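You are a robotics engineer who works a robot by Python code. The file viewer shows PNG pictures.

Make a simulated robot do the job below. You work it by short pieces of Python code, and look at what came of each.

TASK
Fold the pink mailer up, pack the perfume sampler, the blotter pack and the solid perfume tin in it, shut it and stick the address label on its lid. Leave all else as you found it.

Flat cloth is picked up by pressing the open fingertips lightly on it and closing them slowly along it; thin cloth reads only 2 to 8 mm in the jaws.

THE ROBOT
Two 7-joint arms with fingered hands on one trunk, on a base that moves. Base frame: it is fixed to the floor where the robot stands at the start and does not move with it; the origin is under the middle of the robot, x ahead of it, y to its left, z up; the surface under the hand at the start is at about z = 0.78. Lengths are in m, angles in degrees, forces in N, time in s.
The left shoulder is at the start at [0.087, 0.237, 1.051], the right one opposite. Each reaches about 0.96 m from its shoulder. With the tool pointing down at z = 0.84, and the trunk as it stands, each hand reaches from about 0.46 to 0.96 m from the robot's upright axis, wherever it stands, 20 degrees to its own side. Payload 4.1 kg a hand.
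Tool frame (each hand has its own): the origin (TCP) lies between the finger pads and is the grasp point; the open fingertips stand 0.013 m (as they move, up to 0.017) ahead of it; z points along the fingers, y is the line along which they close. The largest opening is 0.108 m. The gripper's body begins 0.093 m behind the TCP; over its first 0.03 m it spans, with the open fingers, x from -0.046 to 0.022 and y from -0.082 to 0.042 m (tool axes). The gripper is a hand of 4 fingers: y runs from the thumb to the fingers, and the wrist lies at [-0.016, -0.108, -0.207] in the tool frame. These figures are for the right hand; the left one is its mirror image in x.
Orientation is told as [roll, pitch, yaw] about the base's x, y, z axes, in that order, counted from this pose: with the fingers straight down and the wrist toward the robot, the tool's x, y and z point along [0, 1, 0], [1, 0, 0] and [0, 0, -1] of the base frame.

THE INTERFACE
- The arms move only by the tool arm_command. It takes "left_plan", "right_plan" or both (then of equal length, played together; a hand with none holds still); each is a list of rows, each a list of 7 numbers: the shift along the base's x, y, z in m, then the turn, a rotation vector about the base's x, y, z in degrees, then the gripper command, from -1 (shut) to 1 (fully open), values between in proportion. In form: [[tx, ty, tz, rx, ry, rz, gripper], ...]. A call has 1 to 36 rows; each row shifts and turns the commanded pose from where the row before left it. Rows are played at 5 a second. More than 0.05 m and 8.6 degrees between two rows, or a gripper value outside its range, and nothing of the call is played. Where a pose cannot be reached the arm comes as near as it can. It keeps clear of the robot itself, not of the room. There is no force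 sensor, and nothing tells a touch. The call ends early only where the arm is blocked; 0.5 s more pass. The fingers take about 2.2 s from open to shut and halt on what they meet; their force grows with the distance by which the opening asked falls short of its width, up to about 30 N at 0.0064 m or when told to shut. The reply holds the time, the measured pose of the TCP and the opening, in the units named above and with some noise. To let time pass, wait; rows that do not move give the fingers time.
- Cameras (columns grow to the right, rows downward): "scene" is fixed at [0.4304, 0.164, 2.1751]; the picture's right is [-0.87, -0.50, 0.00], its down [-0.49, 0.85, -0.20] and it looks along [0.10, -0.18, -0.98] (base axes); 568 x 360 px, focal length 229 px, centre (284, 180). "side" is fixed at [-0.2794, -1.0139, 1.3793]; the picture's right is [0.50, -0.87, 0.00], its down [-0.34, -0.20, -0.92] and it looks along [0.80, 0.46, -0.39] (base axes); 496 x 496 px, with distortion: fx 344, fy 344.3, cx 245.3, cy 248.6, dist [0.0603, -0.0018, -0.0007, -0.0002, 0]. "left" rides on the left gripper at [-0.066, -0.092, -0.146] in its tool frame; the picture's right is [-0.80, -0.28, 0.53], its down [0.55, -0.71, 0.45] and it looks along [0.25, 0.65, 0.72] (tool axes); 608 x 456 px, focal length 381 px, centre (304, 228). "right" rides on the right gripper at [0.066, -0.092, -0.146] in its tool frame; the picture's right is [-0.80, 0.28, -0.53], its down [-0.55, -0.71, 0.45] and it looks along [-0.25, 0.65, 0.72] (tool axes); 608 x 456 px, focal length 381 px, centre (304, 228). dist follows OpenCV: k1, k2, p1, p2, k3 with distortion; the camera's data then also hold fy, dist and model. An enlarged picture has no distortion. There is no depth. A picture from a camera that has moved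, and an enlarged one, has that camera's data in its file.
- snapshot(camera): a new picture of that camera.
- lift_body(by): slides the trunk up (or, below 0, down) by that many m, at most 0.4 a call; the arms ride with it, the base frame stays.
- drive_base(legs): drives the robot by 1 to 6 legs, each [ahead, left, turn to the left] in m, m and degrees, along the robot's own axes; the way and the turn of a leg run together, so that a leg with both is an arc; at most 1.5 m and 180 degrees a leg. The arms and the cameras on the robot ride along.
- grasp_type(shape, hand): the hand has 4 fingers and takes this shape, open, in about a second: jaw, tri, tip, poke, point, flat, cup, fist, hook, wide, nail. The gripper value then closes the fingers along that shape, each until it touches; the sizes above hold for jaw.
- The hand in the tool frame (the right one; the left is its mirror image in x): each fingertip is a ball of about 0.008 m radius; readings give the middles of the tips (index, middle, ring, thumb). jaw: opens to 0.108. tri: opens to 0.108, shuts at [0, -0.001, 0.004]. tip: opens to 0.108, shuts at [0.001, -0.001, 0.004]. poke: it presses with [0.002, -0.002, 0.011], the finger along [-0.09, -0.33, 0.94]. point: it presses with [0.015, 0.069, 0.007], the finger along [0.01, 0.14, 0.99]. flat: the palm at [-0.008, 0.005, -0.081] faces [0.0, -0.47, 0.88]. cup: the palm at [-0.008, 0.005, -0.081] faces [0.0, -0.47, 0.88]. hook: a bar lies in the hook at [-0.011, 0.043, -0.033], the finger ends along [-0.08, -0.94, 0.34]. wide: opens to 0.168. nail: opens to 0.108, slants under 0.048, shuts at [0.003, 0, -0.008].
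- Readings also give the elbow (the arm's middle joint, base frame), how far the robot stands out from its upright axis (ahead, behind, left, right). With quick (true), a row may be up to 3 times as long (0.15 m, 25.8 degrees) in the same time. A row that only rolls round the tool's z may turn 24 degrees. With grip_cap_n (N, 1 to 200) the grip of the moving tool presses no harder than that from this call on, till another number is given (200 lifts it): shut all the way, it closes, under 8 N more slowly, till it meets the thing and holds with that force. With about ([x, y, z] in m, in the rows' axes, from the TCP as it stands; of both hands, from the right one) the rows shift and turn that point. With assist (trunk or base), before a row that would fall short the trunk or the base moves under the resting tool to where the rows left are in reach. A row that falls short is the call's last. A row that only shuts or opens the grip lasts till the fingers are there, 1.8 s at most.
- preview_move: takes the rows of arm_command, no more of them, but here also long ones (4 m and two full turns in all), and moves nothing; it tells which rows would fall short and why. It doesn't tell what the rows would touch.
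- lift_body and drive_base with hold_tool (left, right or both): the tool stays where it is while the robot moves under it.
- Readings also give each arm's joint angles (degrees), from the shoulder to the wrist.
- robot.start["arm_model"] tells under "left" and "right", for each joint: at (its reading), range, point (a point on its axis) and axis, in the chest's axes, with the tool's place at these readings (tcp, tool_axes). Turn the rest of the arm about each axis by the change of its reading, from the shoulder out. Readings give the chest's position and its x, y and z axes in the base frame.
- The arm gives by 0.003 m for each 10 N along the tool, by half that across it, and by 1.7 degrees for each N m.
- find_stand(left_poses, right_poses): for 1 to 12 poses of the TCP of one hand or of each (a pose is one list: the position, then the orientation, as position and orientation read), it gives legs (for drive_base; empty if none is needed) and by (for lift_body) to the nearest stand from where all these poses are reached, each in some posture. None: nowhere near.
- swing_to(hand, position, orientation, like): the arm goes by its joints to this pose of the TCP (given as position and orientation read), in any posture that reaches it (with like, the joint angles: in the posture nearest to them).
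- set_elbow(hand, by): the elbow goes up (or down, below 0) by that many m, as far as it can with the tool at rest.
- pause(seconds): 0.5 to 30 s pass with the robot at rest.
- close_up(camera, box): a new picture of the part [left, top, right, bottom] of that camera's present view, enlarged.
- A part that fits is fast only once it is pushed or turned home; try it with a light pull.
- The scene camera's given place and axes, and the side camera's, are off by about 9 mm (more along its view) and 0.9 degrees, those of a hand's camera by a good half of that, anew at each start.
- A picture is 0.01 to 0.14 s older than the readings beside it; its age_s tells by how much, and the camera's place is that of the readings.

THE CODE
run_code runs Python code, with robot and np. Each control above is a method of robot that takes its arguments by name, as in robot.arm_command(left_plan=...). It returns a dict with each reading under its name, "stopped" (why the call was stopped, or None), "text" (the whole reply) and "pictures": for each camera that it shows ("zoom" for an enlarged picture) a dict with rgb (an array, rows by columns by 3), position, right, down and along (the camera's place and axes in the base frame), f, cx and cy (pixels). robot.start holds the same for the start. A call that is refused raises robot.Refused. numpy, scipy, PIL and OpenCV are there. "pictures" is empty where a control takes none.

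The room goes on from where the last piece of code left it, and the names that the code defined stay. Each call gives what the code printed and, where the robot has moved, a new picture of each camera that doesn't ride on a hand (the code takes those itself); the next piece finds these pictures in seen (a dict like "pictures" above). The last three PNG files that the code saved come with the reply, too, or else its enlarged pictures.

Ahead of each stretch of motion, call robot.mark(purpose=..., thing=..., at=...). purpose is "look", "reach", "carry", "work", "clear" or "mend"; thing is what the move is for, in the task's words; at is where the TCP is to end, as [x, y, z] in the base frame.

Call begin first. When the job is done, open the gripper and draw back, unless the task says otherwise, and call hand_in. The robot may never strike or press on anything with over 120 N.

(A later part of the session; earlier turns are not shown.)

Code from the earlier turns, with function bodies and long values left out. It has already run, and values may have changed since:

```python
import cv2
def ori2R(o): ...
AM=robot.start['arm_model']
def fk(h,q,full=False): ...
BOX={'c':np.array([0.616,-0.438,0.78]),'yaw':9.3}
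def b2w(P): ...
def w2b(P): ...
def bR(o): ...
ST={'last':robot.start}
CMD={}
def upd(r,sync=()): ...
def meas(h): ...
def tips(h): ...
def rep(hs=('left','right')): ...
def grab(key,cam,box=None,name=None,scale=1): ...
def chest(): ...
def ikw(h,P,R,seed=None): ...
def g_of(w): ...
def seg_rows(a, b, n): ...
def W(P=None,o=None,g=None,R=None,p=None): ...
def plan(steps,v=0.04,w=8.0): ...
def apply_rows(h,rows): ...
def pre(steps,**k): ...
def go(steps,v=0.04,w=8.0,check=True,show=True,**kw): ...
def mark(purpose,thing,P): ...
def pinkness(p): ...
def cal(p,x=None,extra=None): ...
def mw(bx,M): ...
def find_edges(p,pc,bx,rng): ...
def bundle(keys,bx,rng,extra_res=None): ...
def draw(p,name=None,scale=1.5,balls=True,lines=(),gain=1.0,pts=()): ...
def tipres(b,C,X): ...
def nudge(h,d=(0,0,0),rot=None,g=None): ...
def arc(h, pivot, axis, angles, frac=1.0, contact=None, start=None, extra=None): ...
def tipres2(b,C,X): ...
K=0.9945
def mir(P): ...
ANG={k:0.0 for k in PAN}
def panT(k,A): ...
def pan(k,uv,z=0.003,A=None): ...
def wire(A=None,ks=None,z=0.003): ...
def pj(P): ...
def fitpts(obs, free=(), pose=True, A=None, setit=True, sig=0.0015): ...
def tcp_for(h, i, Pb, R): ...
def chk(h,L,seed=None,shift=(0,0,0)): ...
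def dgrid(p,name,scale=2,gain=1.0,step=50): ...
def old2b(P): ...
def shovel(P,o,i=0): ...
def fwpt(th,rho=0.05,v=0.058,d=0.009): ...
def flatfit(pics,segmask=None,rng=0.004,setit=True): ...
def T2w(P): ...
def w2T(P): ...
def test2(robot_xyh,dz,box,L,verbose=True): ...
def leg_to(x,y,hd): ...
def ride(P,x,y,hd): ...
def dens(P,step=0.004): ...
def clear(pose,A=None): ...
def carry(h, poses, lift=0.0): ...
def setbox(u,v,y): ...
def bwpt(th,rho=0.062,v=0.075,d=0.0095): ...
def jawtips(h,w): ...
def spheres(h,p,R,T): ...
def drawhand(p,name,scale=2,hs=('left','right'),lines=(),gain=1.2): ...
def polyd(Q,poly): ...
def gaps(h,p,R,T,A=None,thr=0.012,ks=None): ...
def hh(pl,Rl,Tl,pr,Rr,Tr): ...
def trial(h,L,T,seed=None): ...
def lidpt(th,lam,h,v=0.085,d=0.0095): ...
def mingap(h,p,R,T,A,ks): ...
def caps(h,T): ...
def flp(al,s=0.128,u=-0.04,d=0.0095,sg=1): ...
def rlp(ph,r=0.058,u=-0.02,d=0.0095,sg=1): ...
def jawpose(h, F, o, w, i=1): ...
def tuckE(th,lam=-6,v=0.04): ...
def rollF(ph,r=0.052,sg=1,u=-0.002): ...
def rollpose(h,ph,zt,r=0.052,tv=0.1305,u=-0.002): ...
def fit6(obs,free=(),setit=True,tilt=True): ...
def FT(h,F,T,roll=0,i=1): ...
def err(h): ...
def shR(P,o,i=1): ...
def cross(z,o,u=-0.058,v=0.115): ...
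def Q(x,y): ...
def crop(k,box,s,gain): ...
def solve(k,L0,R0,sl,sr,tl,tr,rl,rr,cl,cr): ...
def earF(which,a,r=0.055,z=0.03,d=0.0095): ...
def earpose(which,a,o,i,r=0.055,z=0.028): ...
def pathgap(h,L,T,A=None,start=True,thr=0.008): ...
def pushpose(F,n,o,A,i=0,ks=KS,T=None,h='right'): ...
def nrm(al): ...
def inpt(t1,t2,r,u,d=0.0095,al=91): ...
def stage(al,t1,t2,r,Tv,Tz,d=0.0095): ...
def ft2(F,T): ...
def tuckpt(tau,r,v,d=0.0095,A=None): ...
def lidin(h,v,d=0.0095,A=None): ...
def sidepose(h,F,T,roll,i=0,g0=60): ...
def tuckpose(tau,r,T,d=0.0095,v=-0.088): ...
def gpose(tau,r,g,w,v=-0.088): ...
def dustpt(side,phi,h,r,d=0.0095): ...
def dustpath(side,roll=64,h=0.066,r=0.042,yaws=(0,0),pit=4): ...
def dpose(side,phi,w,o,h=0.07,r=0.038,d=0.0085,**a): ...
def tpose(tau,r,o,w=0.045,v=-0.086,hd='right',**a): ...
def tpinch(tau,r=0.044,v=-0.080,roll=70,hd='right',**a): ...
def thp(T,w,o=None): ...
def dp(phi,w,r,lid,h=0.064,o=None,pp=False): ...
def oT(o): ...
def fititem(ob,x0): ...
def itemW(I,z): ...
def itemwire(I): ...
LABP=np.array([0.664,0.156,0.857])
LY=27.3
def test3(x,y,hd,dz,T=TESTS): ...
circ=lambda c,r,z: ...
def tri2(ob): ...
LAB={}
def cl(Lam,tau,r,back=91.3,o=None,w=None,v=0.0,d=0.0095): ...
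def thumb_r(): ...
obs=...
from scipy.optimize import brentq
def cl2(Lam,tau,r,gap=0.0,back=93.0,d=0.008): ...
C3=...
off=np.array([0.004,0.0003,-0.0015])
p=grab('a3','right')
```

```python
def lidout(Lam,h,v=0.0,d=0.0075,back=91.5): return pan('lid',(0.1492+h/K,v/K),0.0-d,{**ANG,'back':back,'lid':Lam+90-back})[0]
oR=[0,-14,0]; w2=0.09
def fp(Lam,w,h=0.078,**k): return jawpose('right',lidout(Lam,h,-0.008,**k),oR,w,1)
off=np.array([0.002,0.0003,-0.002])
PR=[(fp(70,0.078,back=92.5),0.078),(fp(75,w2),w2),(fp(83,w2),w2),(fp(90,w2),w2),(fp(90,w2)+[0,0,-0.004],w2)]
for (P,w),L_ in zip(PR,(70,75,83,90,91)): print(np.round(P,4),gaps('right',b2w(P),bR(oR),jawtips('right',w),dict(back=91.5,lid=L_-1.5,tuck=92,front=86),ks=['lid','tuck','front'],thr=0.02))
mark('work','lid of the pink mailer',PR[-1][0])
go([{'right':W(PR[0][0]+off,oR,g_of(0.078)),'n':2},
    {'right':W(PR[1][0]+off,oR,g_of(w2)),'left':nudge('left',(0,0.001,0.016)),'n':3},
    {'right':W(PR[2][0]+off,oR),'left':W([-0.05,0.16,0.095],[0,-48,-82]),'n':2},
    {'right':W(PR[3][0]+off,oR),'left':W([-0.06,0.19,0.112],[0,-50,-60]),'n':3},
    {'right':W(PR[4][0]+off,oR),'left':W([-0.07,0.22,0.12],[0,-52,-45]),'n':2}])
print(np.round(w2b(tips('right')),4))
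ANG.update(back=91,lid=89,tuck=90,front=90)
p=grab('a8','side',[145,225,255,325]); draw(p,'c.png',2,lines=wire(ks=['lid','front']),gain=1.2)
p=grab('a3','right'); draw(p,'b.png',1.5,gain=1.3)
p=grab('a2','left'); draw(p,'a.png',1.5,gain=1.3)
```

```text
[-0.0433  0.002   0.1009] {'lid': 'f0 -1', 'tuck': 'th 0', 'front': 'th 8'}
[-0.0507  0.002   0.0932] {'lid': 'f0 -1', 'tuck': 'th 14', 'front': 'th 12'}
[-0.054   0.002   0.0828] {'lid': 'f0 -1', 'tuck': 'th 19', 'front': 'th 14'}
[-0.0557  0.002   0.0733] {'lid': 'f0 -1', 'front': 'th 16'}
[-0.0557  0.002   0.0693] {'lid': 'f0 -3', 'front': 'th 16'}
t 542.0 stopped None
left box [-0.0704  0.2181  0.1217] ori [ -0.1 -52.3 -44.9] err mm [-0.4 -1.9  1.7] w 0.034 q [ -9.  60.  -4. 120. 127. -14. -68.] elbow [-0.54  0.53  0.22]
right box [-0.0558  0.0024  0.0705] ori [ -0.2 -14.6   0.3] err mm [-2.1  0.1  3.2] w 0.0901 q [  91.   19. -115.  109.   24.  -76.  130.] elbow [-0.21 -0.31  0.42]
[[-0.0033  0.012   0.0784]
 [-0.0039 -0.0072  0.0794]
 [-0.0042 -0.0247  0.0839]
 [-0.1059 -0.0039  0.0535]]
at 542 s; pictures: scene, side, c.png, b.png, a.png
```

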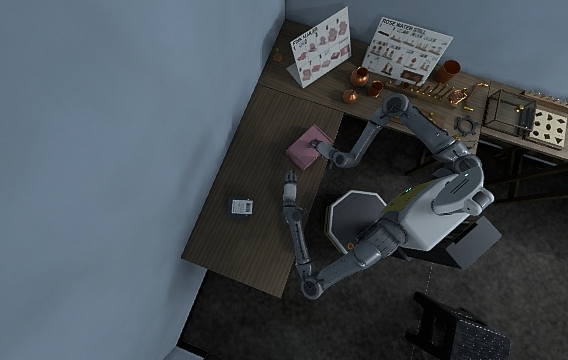

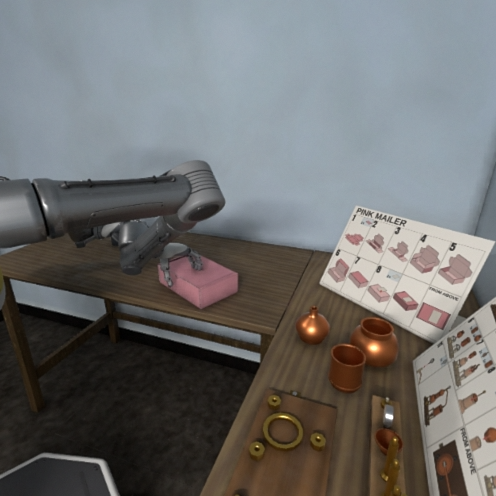

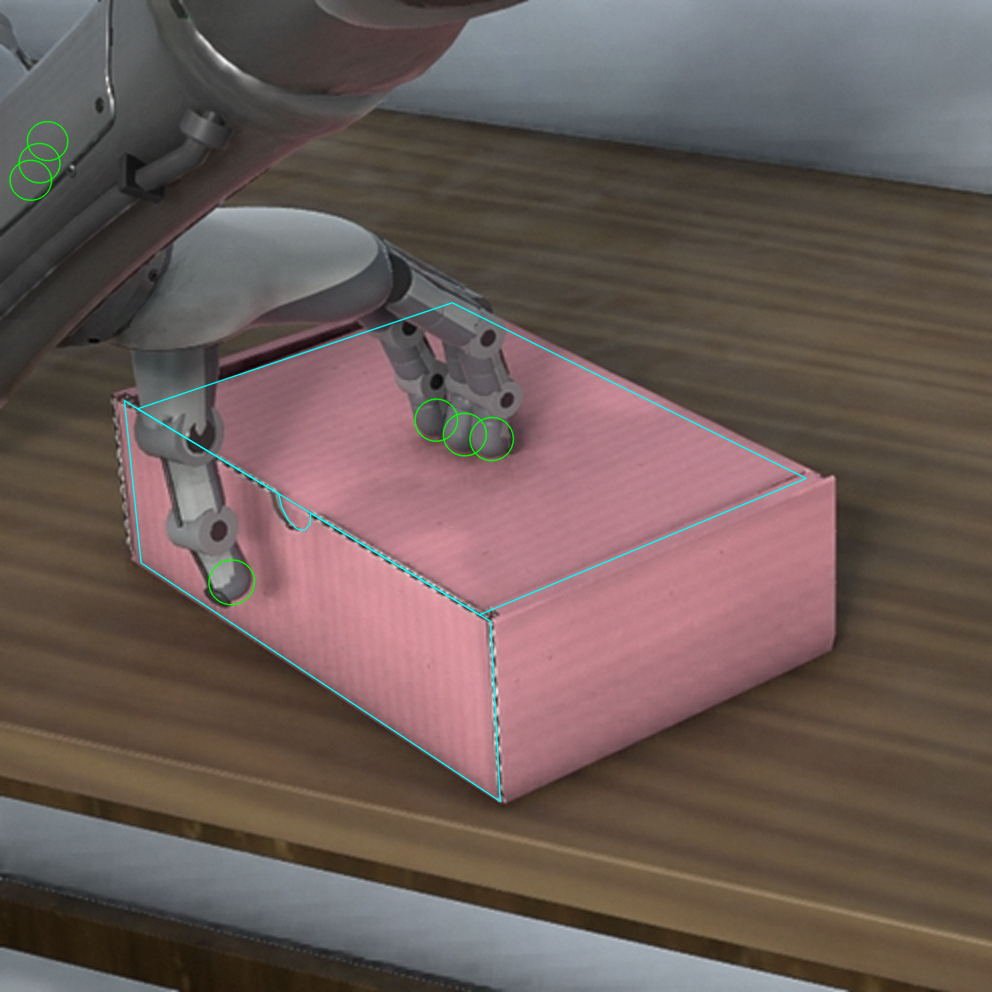

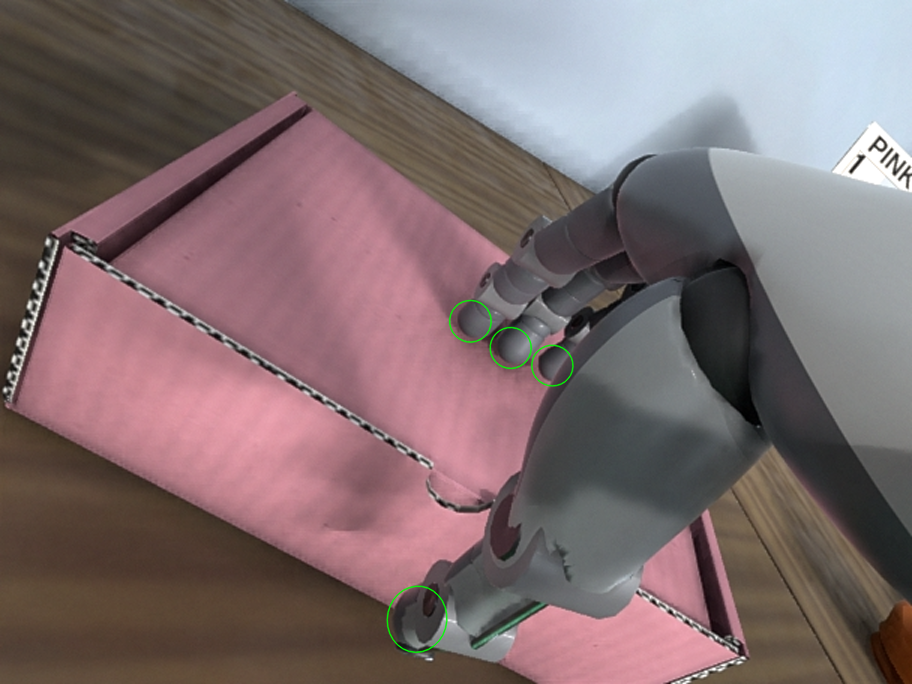

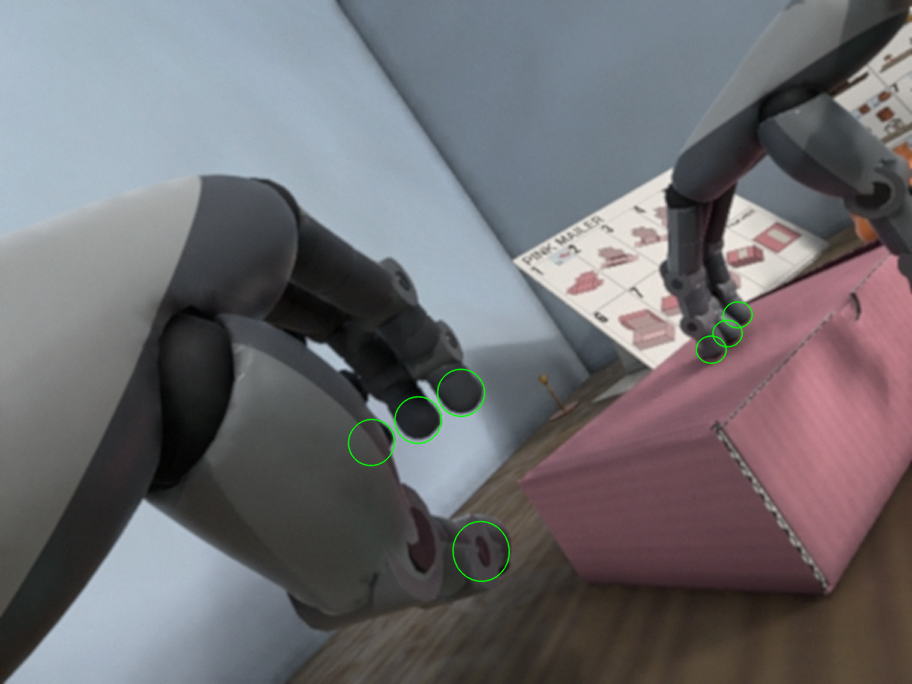

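```python
import inspect
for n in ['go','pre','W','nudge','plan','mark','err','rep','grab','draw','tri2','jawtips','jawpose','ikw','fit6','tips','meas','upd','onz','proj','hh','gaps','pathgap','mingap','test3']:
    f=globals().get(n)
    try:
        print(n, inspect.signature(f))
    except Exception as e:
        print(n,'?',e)
print(BOX)
print(CMD)
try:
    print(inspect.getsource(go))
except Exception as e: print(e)
rep()
```

```text
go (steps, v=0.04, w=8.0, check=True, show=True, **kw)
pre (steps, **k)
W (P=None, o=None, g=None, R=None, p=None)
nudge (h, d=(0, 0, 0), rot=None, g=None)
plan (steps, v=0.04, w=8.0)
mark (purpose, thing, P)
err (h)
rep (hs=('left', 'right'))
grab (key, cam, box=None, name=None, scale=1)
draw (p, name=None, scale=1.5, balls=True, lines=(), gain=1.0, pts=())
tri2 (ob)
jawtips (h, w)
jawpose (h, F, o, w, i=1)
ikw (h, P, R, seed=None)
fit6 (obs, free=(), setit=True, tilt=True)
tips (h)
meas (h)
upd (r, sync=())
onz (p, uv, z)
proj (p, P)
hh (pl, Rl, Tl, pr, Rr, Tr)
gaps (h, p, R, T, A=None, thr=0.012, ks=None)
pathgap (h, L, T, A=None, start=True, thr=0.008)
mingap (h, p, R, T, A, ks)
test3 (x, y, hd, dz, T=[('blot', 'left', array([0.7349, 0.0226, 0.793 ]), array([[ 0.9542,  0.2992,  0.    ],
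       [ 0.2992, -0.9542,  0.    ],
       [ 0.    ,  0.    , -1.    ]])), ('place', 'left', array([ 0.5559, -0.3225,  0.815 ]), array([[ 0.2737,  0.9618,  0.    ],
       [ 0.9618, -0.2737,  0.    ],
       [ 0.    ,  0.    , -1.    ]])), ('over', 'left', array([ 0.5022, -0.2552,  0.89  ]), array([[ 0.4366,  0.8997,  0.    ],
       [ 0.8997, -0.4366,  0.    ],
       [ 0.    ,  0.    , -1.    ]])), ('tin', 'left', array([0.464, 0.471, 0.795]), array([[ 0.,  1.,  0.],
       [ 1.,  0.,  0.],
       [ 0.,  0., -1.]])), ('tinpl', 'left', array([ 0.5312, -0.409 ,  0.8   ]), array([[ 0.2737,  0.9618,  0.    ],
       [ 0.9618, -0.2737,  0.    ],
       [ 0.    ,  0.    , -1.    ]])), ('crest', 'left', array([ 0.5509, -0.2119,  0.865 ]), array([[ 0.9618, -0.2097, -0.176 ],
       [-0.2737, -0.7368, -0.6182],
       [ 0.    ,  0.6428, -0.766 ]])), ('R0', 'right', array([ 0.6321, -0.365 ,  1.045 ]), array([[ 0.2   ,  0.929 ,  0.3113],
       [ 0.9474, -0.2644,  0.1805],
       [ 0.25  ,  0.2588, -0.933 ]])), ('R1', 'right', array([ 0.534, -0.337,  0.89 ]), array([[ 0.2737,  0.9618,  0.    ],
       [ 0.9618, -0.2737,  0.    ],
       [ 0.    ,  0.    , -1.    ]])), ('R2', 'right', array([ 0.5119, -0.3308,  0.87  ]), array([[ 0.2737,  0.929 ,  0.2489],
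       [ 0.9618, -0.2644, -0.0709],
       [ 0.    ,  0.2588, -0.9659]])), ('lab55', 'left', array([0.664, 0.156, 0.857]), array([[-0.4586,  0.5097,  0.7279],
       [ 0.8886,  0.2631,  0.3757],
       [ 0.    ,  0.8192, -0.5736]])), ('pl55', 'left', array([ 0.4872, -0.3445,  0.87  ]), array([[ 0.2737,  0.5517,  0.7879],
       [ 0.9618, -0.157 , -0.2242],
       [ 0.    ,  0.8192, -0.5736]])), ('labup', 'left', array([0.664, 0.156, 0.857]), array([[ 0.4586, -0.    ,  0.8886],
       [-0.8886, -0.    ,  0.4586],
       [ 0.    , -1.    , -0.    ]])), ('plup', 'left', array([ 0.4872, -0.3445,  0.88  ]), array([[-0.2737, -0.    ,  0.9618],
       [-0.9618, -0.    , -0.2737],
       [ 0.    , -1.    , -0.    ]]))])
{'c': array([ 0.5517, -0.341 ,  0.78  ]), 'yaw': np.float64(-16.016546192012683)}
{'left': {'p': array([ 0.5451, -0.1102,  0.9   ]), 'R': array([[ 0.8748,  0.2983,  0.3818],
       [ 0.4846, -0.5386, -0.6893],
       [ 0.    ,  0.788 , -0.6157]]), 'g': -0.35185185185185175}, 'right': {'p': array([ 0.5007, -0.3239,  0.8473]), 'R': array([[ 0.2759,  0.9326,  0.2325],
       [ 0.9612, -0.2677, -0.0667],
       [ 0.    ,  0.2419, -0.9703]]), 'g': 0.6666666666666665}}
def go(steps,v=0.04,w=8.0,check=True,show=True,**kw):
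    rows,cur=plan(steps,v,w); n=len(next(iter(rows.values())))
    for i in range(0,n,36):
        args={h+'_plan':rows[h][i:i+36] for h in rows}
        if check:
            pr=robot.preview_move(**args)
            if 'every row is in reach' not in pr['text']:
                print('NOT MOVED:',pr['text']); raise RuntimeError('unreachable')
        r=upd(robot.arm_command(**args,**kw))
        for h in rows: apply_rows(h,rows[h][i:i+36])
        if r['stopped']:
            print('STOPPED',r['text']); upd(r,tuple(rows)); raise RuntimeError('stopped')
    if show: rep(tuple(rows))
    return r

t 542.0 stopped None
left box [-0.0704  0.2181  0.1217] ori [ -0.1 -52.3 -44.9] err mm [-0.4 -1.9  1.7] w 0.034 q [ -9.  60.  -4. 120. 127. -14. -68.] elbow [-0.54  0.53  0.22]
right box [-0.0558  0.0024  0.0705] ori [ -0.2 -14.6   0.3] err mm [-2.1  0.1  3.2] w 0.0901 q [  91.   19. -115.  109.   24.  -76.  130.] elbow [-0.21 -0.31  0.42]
at 542 s; pictures: none, as the robot has not moved
```

```python
mark('clear','mailer lid',[-0.062,-0.01,0.115])
go([{'right':nudge('right',(-0.002,0,0.016)),'n':2},{'right':W([-0.062,-0.01,0.115]),'n':2}])
a=grab('shut1','side',[145,225,255,325]); draw(a,'a.png',1.3,balls=False)
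a=grab('shut1s','scene',[272,105,348,181]); draw(a,'b.png',1.3,balls=False)
a=grab('shut1l','left'); draw(a,'c.png',1.5,balls=False)
```

```text
t 543.4 stopped None
right box [-0.0623 -0.0102  0.1158] ori [ -0.3 -14.    0.3] err mm [-0.3 -0.2  0.8] w 0.0896 q [  96.   24. -113.  116.   28.  -78.  129.] elbow [-0.21 -0.32  0.46]
at 543 s; pictures: scene, side, a.png, b.png, c.png
```

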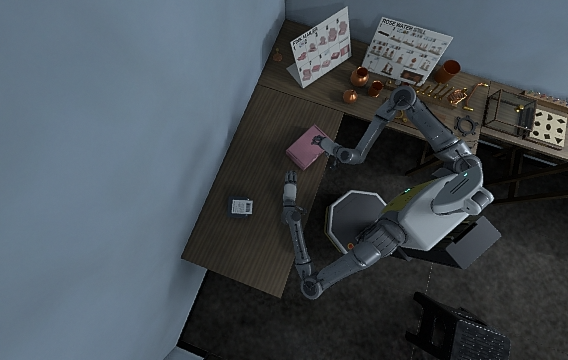

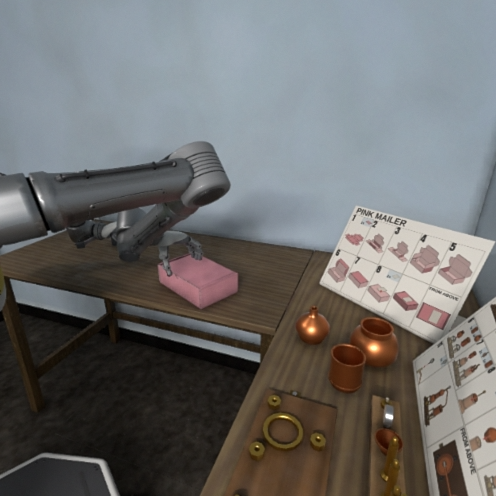

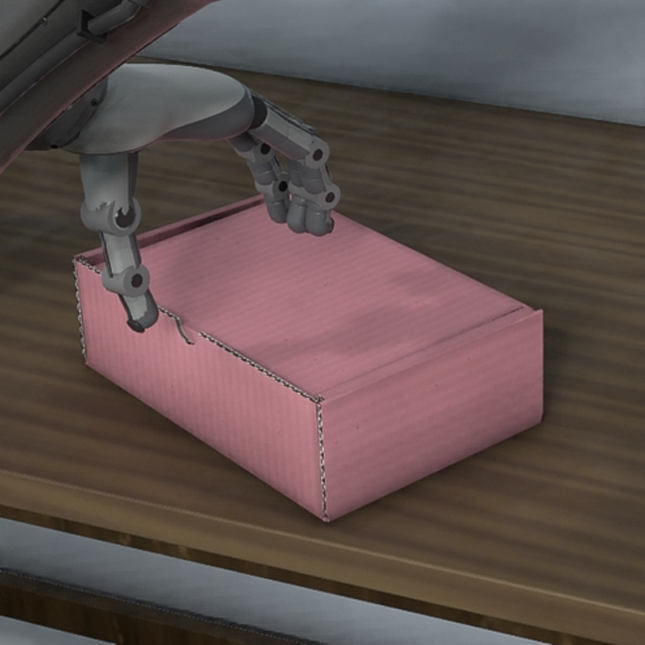

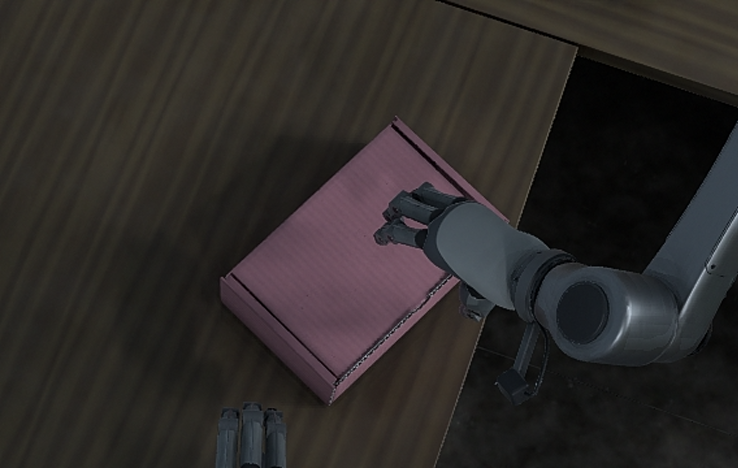

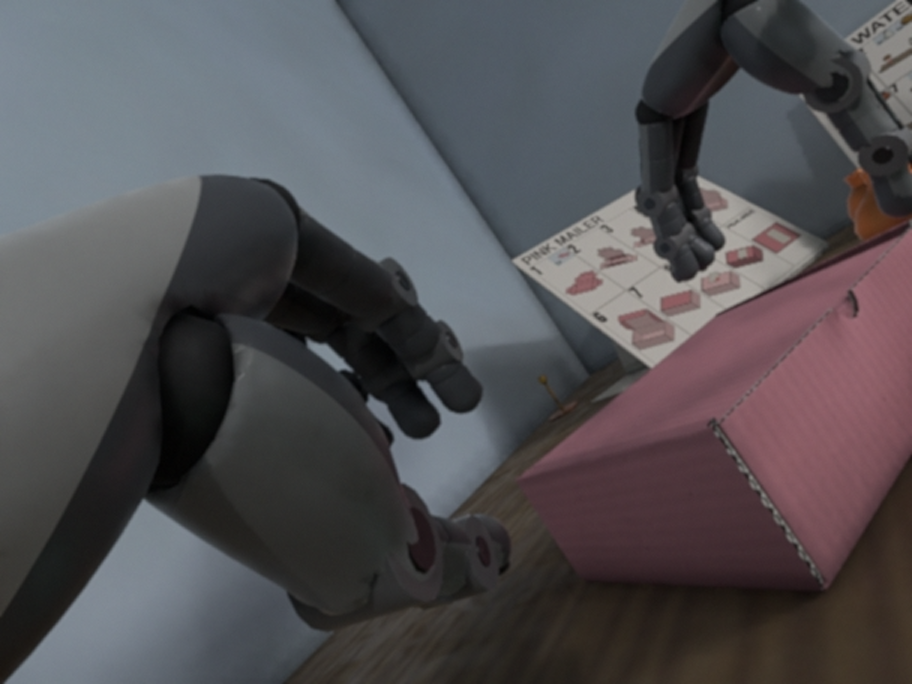

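```python
a=grab('card9','side',[355,265,460,335]); draw(a,'a.png',1.6,balls=False)
a=grab('disp9','scene',[222,183,262,227]); draw(a,'b.png',1.6,balls=False,gain=1.3)
a=grab('card9l','left',[400,130,560,250]); draw(a,'c.png',1.6,balls=False,gain=1.3)
print(LAB); print(LABP if 'LABP' in globals() else None)
```

```text
{'farR': array([0.7753, 0.1681, 0.8553]), 'nearR': array([0.6733, 0.116 , 0.8554]), 'nearL': array([0.6383, 0.1835, 0.8552]), 'farL': array([0.7408, 0.2358, 0.8551]), 'barR': array([0.7   , 0.1165, 0.8552]), 'barL': array([0.6544, 0.2047, 0.8544]), 'topL': array([0.659 , 0.2172, 0.8524])}
[0.664 0.156 0.857]
at 543 s; pictures: a.png, b.png, c.png
```

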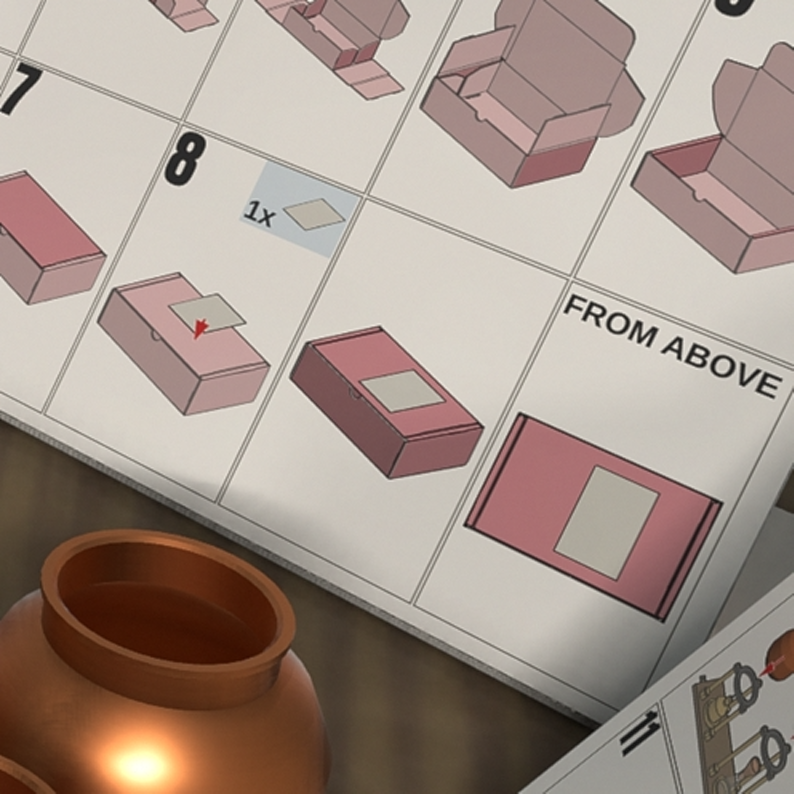

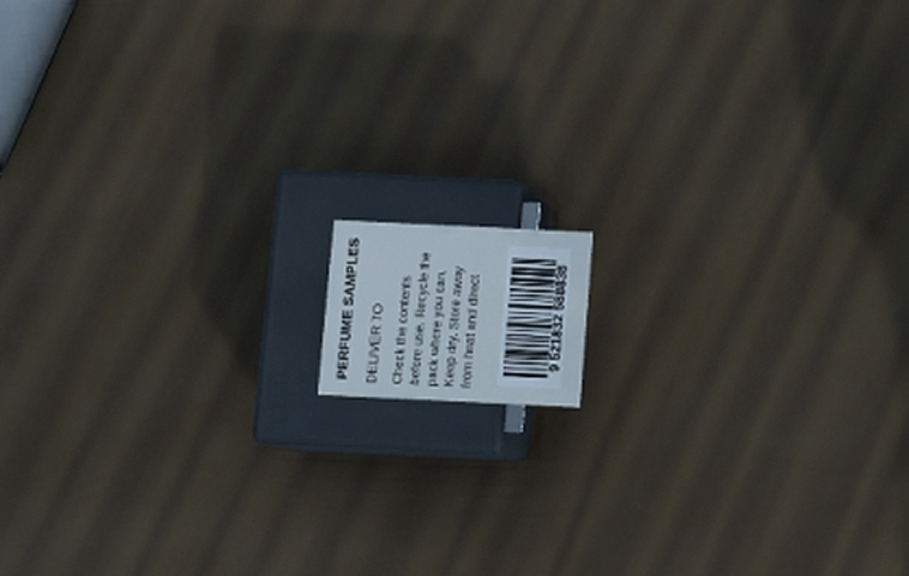

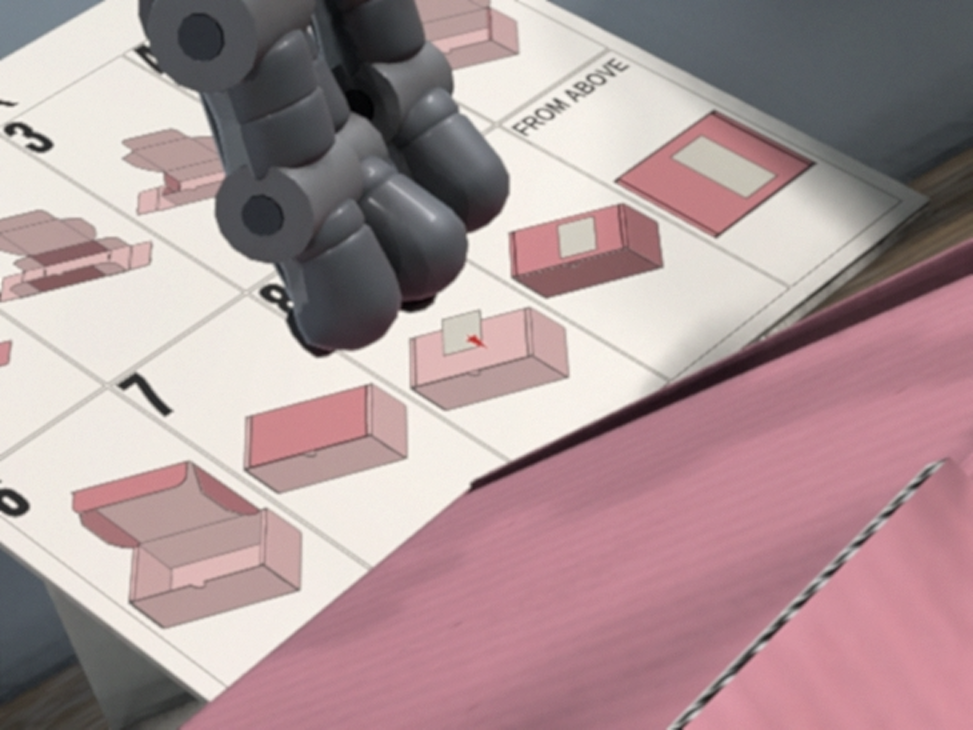

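```python
src=np.float32([(521,414),(722,503),(663,621),(464,525)]); dst=np.float32([(0.078,0.1215),(0.078,-0.1215),(-0.078,-0.1215),(-0.078,0.1215)])
H=cv2.getPerspectiveTransform(src,dst)
L=cv2.perspectiveTransform(np.float32([[(597,465),(659,492),(617,581),(554,551)]]),H)[0]; print(L, L.mean(0))
ax=np.array([np.cos(np.radians(LY)),np.sin(np.radians(LY)),0]); lat=np.array([-ax[1],ax[0],0])
NE=(LAB['nearR']+LAB['nearL'])/2
G=NE+0.010*ax; G[2]=0.860
RG=ori2R([0,-58,LY]); print(G,w2b(G))
PG=G-0.05*ax+[0,0,0.003]
steps=[{'left':W([-0.085,0.335,0.11],[0,-55,-2]),'right':W([-0.025,-0.08,0.145],[0,-8,36],g=g_of(0.065))},
       {'left':W(p=PG-0.025*ax-0.01*lat+[0,0,0.004],R=ori2R([0,-58,LY-8])),'right':W([0.015,-0.135,0.15],[0,-2,66],g=g_of(0.045))},
       {'left':W(p=PG,R=RG),'right':W([0.025,-0.14,0.15],[0,0,75],g=g_of(0.04))}]
pre(steps)
```

```text
[[ 0.0585  0.0176]
 [ 0.0593 -0.0564]
 [-0.0589 -0.0592]
 [-0.0589  0.0169]] [ 0.     -0.0203]
[0.6647 0.1543 0.86  ] [-0.028   0.5073  0.08  ]
13 rows; every row is in reach
at 543 s; pictures: scene, side
```

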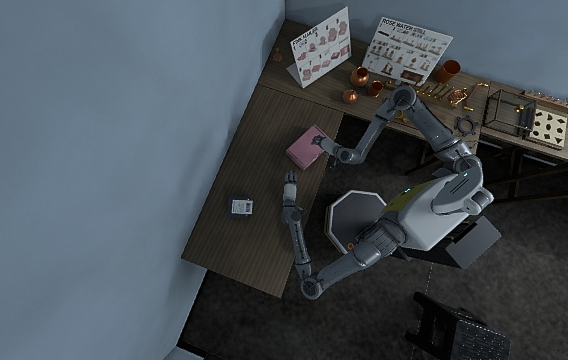

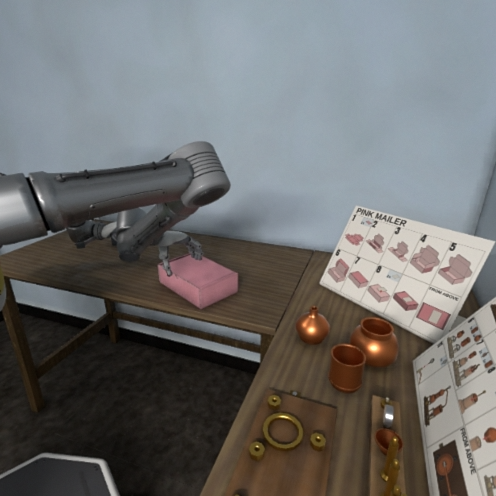

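```python
c,Rc=chest()
def post(h,poses):
    q=np.array(ST['last'][h+'_joint angles'])
    for P,R in poses:
        q,e,ea,mg=ikw(h,P,R,q)
        _,_,pts,_=fk(h,q,True); pw=pts@Rc.T+c
        print(h,np.round(q),'e %.3f %.1f margin %.0f'%(e,ea,mg),'elbow',np.round(pw[3],3),'wrist',np.round(pw[5],3))
post('left',[(s['left']['p'],s['left']['R']) for s in steps]+[(G,RG),(G+[0,0,0.08],RG),(b2w([-0.06,0.25,0.18]),bR([0,-58,20])),(b2w([-0.047,-0.02,0.16]),bR([0,-58,0])),(b2w([-0.047,-0.02,0.097]),bR([0,-58,0]))])
post('right',[(s['right']['p'],s['right']['R']) for s in steps]+[(b2w([0.025,-0.02,0.088]),bR([0,0,75])),(b2w([-0.04,-0.02,0.088]),bR([0,0,75]))])
print(AM['left']['range'],AM['right']['range'])
print(ST['last']['left_elbow'],ST['last']['right_elbow'],c)
```

```text
left [ -7.  80. -31. 133. 129.  56. -66.] e 0.000 0.0 margin 11 elbow [0.214 0.348 1.104] wrist [0.347 0.091 0.92 ]
left [-14.  45.  -4. 124. 132.  64. -97.] e 0.000 0.0 margin 20 elbow [0.121 0.273 0.923] wrist [0.378 0.049 0.885]
left [ -11.   35.    3.  120.  129.   62. -105.] e 0.000 0.0 margin 24 elbow [0.116 0.221 0.878] wrist [0.406 0.039 0.881]
left [  -7.   37.    5.  112.  131.   58. -103.] e 0.000 0.0 margin 32 elbow [0.148 0.222 0.885] wrist [0.45  0.062 0.878]
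left [  -6.   46.    6.  120.  143.   66. -110.] e 0.000 0.0 margin 21 elbow [0.174 0.26  0.926] wrist [0.45  0.062 0.958]
left [   1.   44.  -18.  141.  140.   75. -116.] e 0.000 0.0 margin 3 elbow [0.205 0.227 0.91 ] wrist [ 0.33  -0.084  0.978]
left [  19.   24.  -43.  130.  131.   73. -122.] e 0.000 0.0 margin 14 elbow [0.262 0.061 0.861] wrist [ 0.282 -0.267  0.958]
left [  14.   22.  -44.  123.  123.   66. -114.] e 0.000 0.0 margin 21 elbow [0.225 0.067 0.844] wrist [ 0.282 -0.267  0.895]
right [ 71.  43. -82. 113.  38. -50.  60.] e 0.000 0.0 margin 31 elbow [ 0.158 -0.728  1.145] wrist [ 0.383 -0.473  1.115]
right [ 71.  43. -67.  96.  87. -51.  -9.] e 0.000 0.0 margin 48 elbow [ 0.16  -0.727  1.148] wrist [ 0.467 -0.574  1.133]
right [ 68.  38. -58.  88.  91. -63. -25.] e 0.000 0.0 margin 52 elbow [ 0.174 -0.707  1.122] wrist [ 0.495 -0.583  1.137]
right [ 68.  23. -63.  80.  81. -58. -19.] e 0.000 0.0 margin 46 elbow [ 0.222 -0.625  1.082] wrist [ 0.528 -0.468  1.075]
right [ 64.  28. -65.  97.  73. -57.  -6.] e 0.000 0.0 margin 47 elbow [ 0.194 -0.661  1.07 ] wrist [ 0.466 -0.45   1.075]
[[-66.0, 170.0], [-23.0, 147.0], [-147.0, 147.0], [2.0, 144.0], [-164.0, 164.0], [-115.0, 115.0], [-172.0, 172.0]] [[-66.0, 170.0], [-23.0, 147.0], [-147.0, 147.0], [2.0, 144.0], [-164.0, 164.0], [-115.0, 115.0], [-172.0, 172.0]]
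[0.1836, 0.3124, 0.9982] [0.2634, -0.5939, 1.2447] [-0.0818 -0.193   1.1916]
at 543 s; pictures: none, as the robot has not moved
```

```python
mark('reach','address label',w2b(PG))
go(steps)
a=grab('lb1','left')
Lq=np.array([LAB[k] for k in('farR','nearR','nearL','farL','farR')])
draw(a,'a.png',1.5,lines=[Lq,[LAB['barR'],LAB['barL']]],gain=1.3)
a=grab('lb1s','scene',[222,178,282,232]); draw(a,'b.png',1.3,lines=[Lq],gain=1.3)
a=grab('lb1r','right'); draw(a,'c.png',1.5,gain=1.2)
```

```text
t 547.5 stopped None
left box [-0.0641  0.4715  0.0835] ori [  0.  -57.9  43.5] err mm [ 0.3 -1.5  0.5] w 0.034 q [-10.  44.  -5. 121. 131.  71. -98.] elbow [-0.56  0.46  0.14]
right box [ 0.0239 -0.1404  0.1501] ori [ 0.2 -0.1 75.3] err mm [-1.1 -0.4  0.1] w 0.0414 q [ 106.   36. -137.   80.   16.   31.   82.] elbow [-0.24 -0.39  0.55]
at 548 s; pictures: scene, side, a.png, b.png, c.png
```

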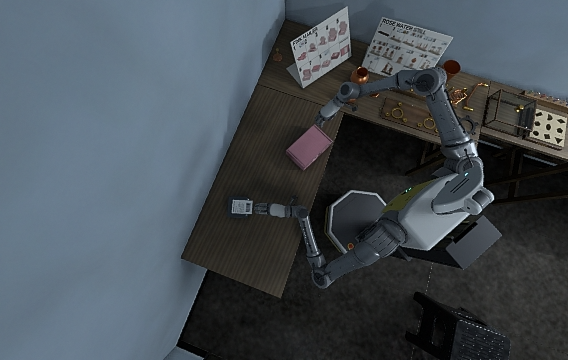

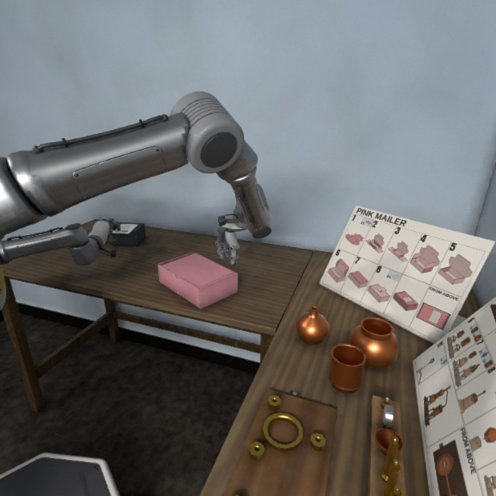

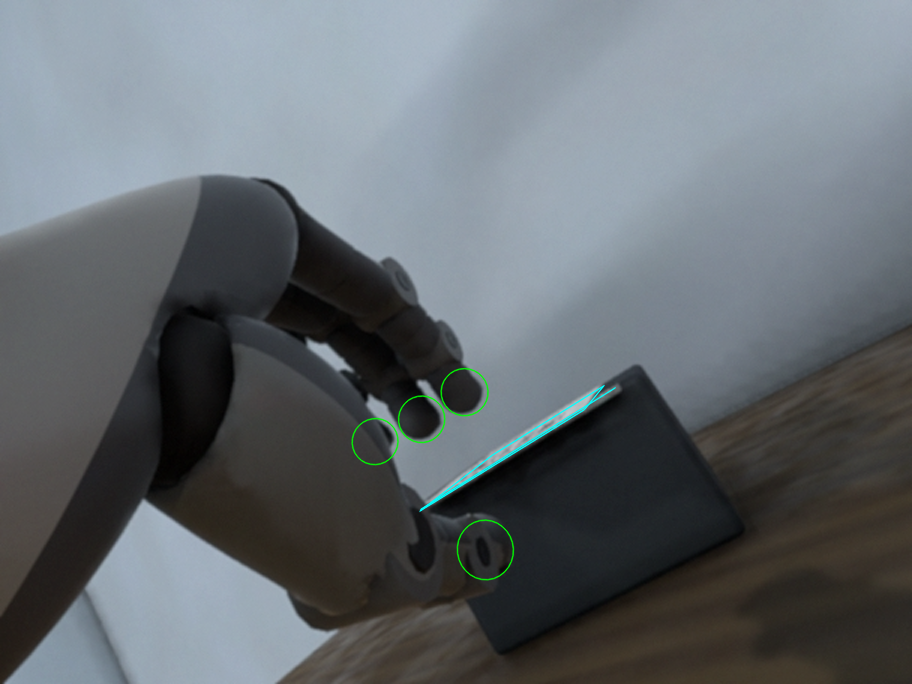

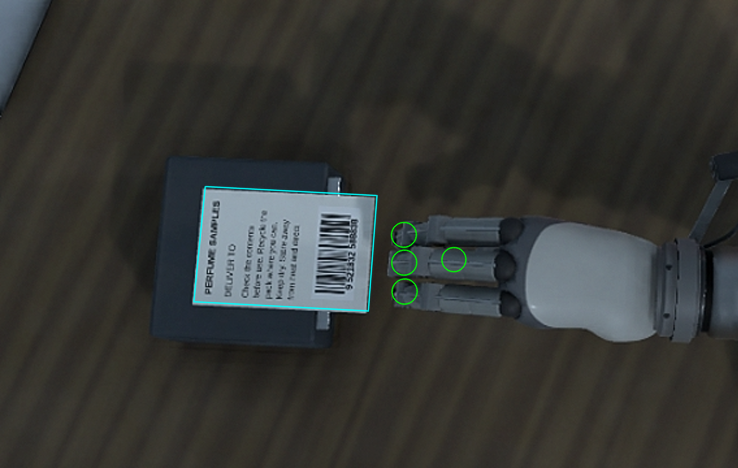

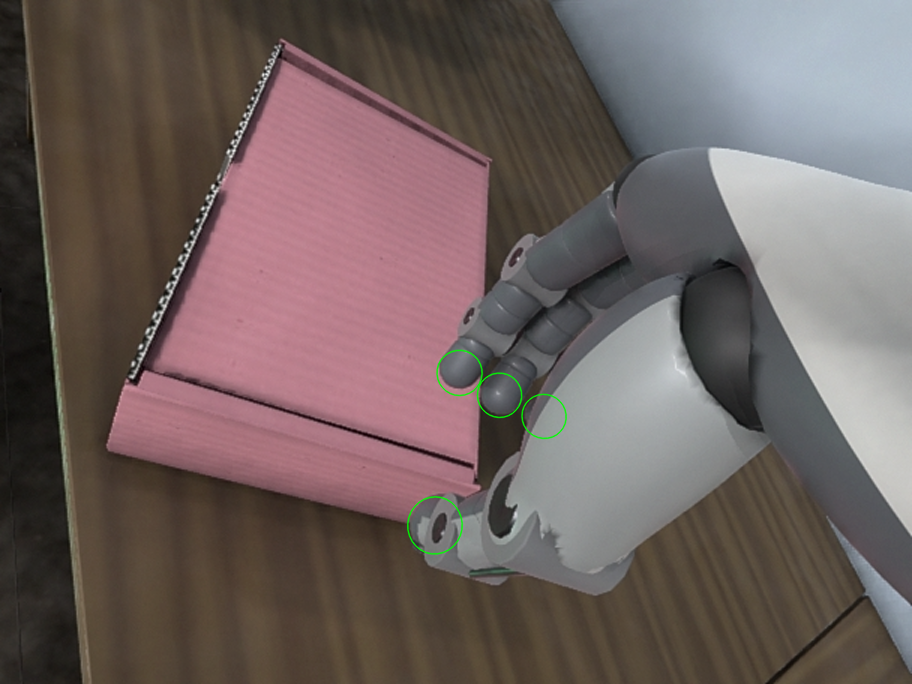

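```python
G=NE+0.011*ax+0.001*lat; G[2]=0.860
mark('reach','address label',w2b(G))
go([{'left':W(p=G-0.015*ax+[0,0,0.001]),'n':1},{'left':W(p=G),'n':2}])
a=grab('lb2','left'); draw(a,'a.png',1.5,gain=1.3)
a=grab('lb2s','side',[80,200,160,280]); draw(a,'b.png',1.5,gain=1.3)
a=grab('lb2c','scene',[228,185,272,225]); draw(a,'c.png',1.3,gain=1.3)
print((tips('left')-NE)@np.array([ax,lat,[0,0,1]]).T)
```

```text
t 548.5 stopped None
left box [-0.0294  0.5054  0.0793] ori [  0.1 -57.9  43.5] err mm [-1.4 -3.3 -0.7] w 0.034 q [ -6.  46.  -4. 113. 133.  67. -96.] elbow [-0.53  0.47  0.14]
[[ 0.0252 -0.0095  0.0229]
 [ 0.0236  0.0084  0.0232]
 [ 0.0217  0.027   0.0255]
 [-0.0036  0.0013 -0.0204]]
at 549 s; pictures: scene, side, a.png, b.png, c.png
```

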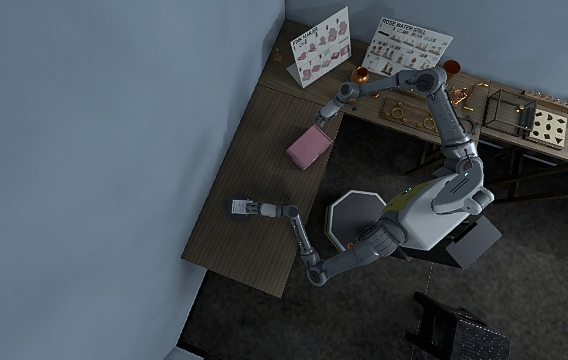

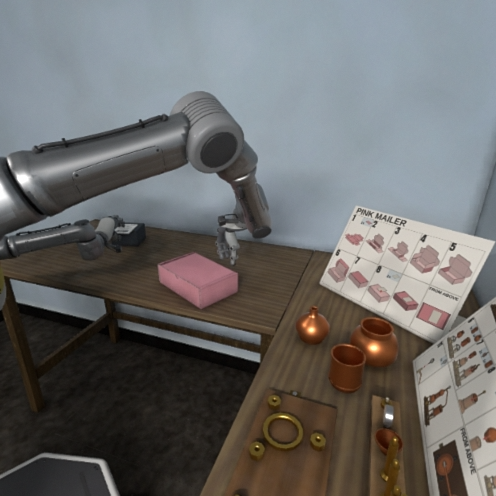

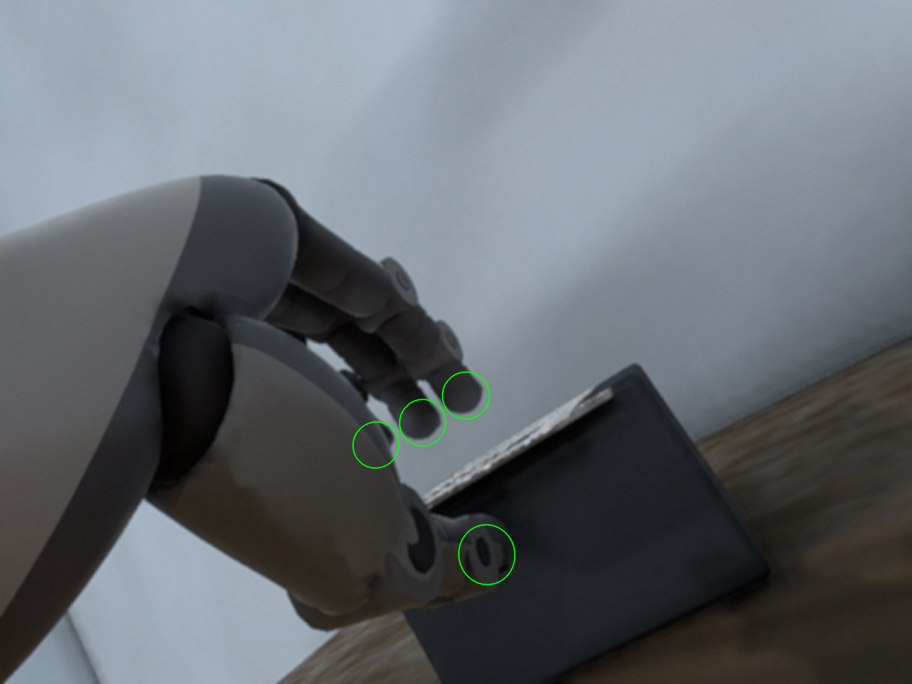

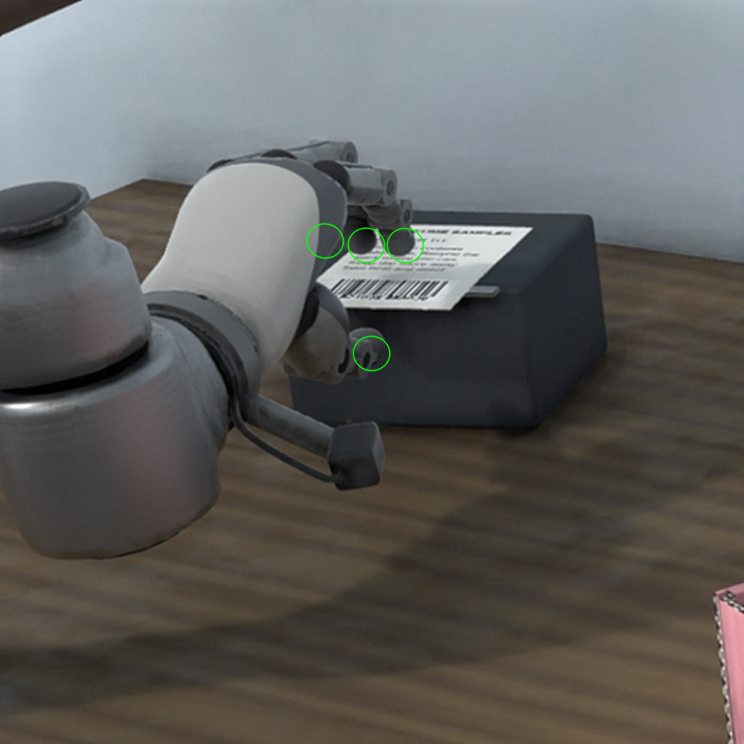

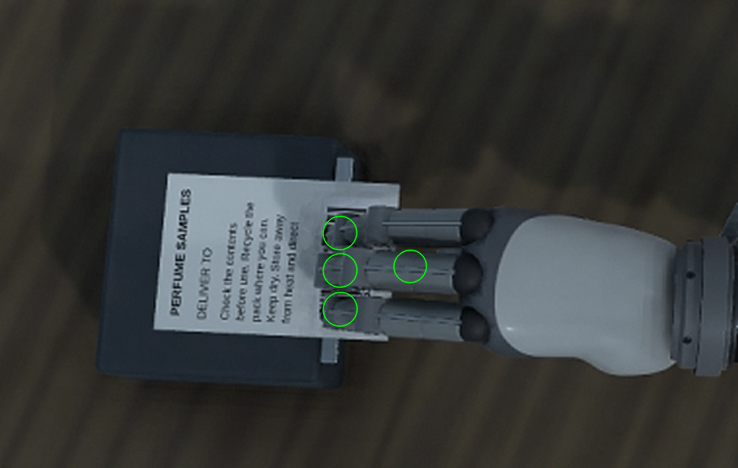

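```python
G2=CMD['left']['p']+0.005*ax+[0,0,0.0015]
mark('reach','address label',w2b(G2))
go([{'left':W(p=G2),'n':1},{'left':W(g=g_of(0.02)),'n':2},{'left':W(g=g_of(0.008)),'n':2},{'left':W(g=-1),'n':1},{'left':W(g=-1),'n':2}],grip_cap_n=15)
a=grab('lb3','left',[200,200,440,400]); draw(a,'a.png',1.2,gain=1.4,balls=False)
a=grab('lb3s','side',[95,205,150,260]); draw(a,'b.png',1.5,gain=1.3,balls=False)
a=grab('lb3c','scene',[228,185,272,225]); draw(a,'c.png',1.3,gain=1.3,balls=False)
print((tips('left')-NE)@np.array([ax,lat,[0,0,1]]).T)
```

```text
t 552.4 stopped None
left box [-0.0256  0.509   0.0812] ori [ -0.  -58.   43.4] err mm [-1.3 -3.1 -0.3] w 0.0074 q [ -6.  46.  -4. 112. 134.  66. -96.] elbow [-0.53  0.47  0.15]
[[ 0.0203 -0.0083  0.0123]
 [ 0.0204  0.0098  0.0122]
 [ 0.0173  0.027   0.0133]
 [ 0.0118 -0.0023  0.0022]]
at 552 s; pictures: scene, side, a.png, b.png, c.png
```

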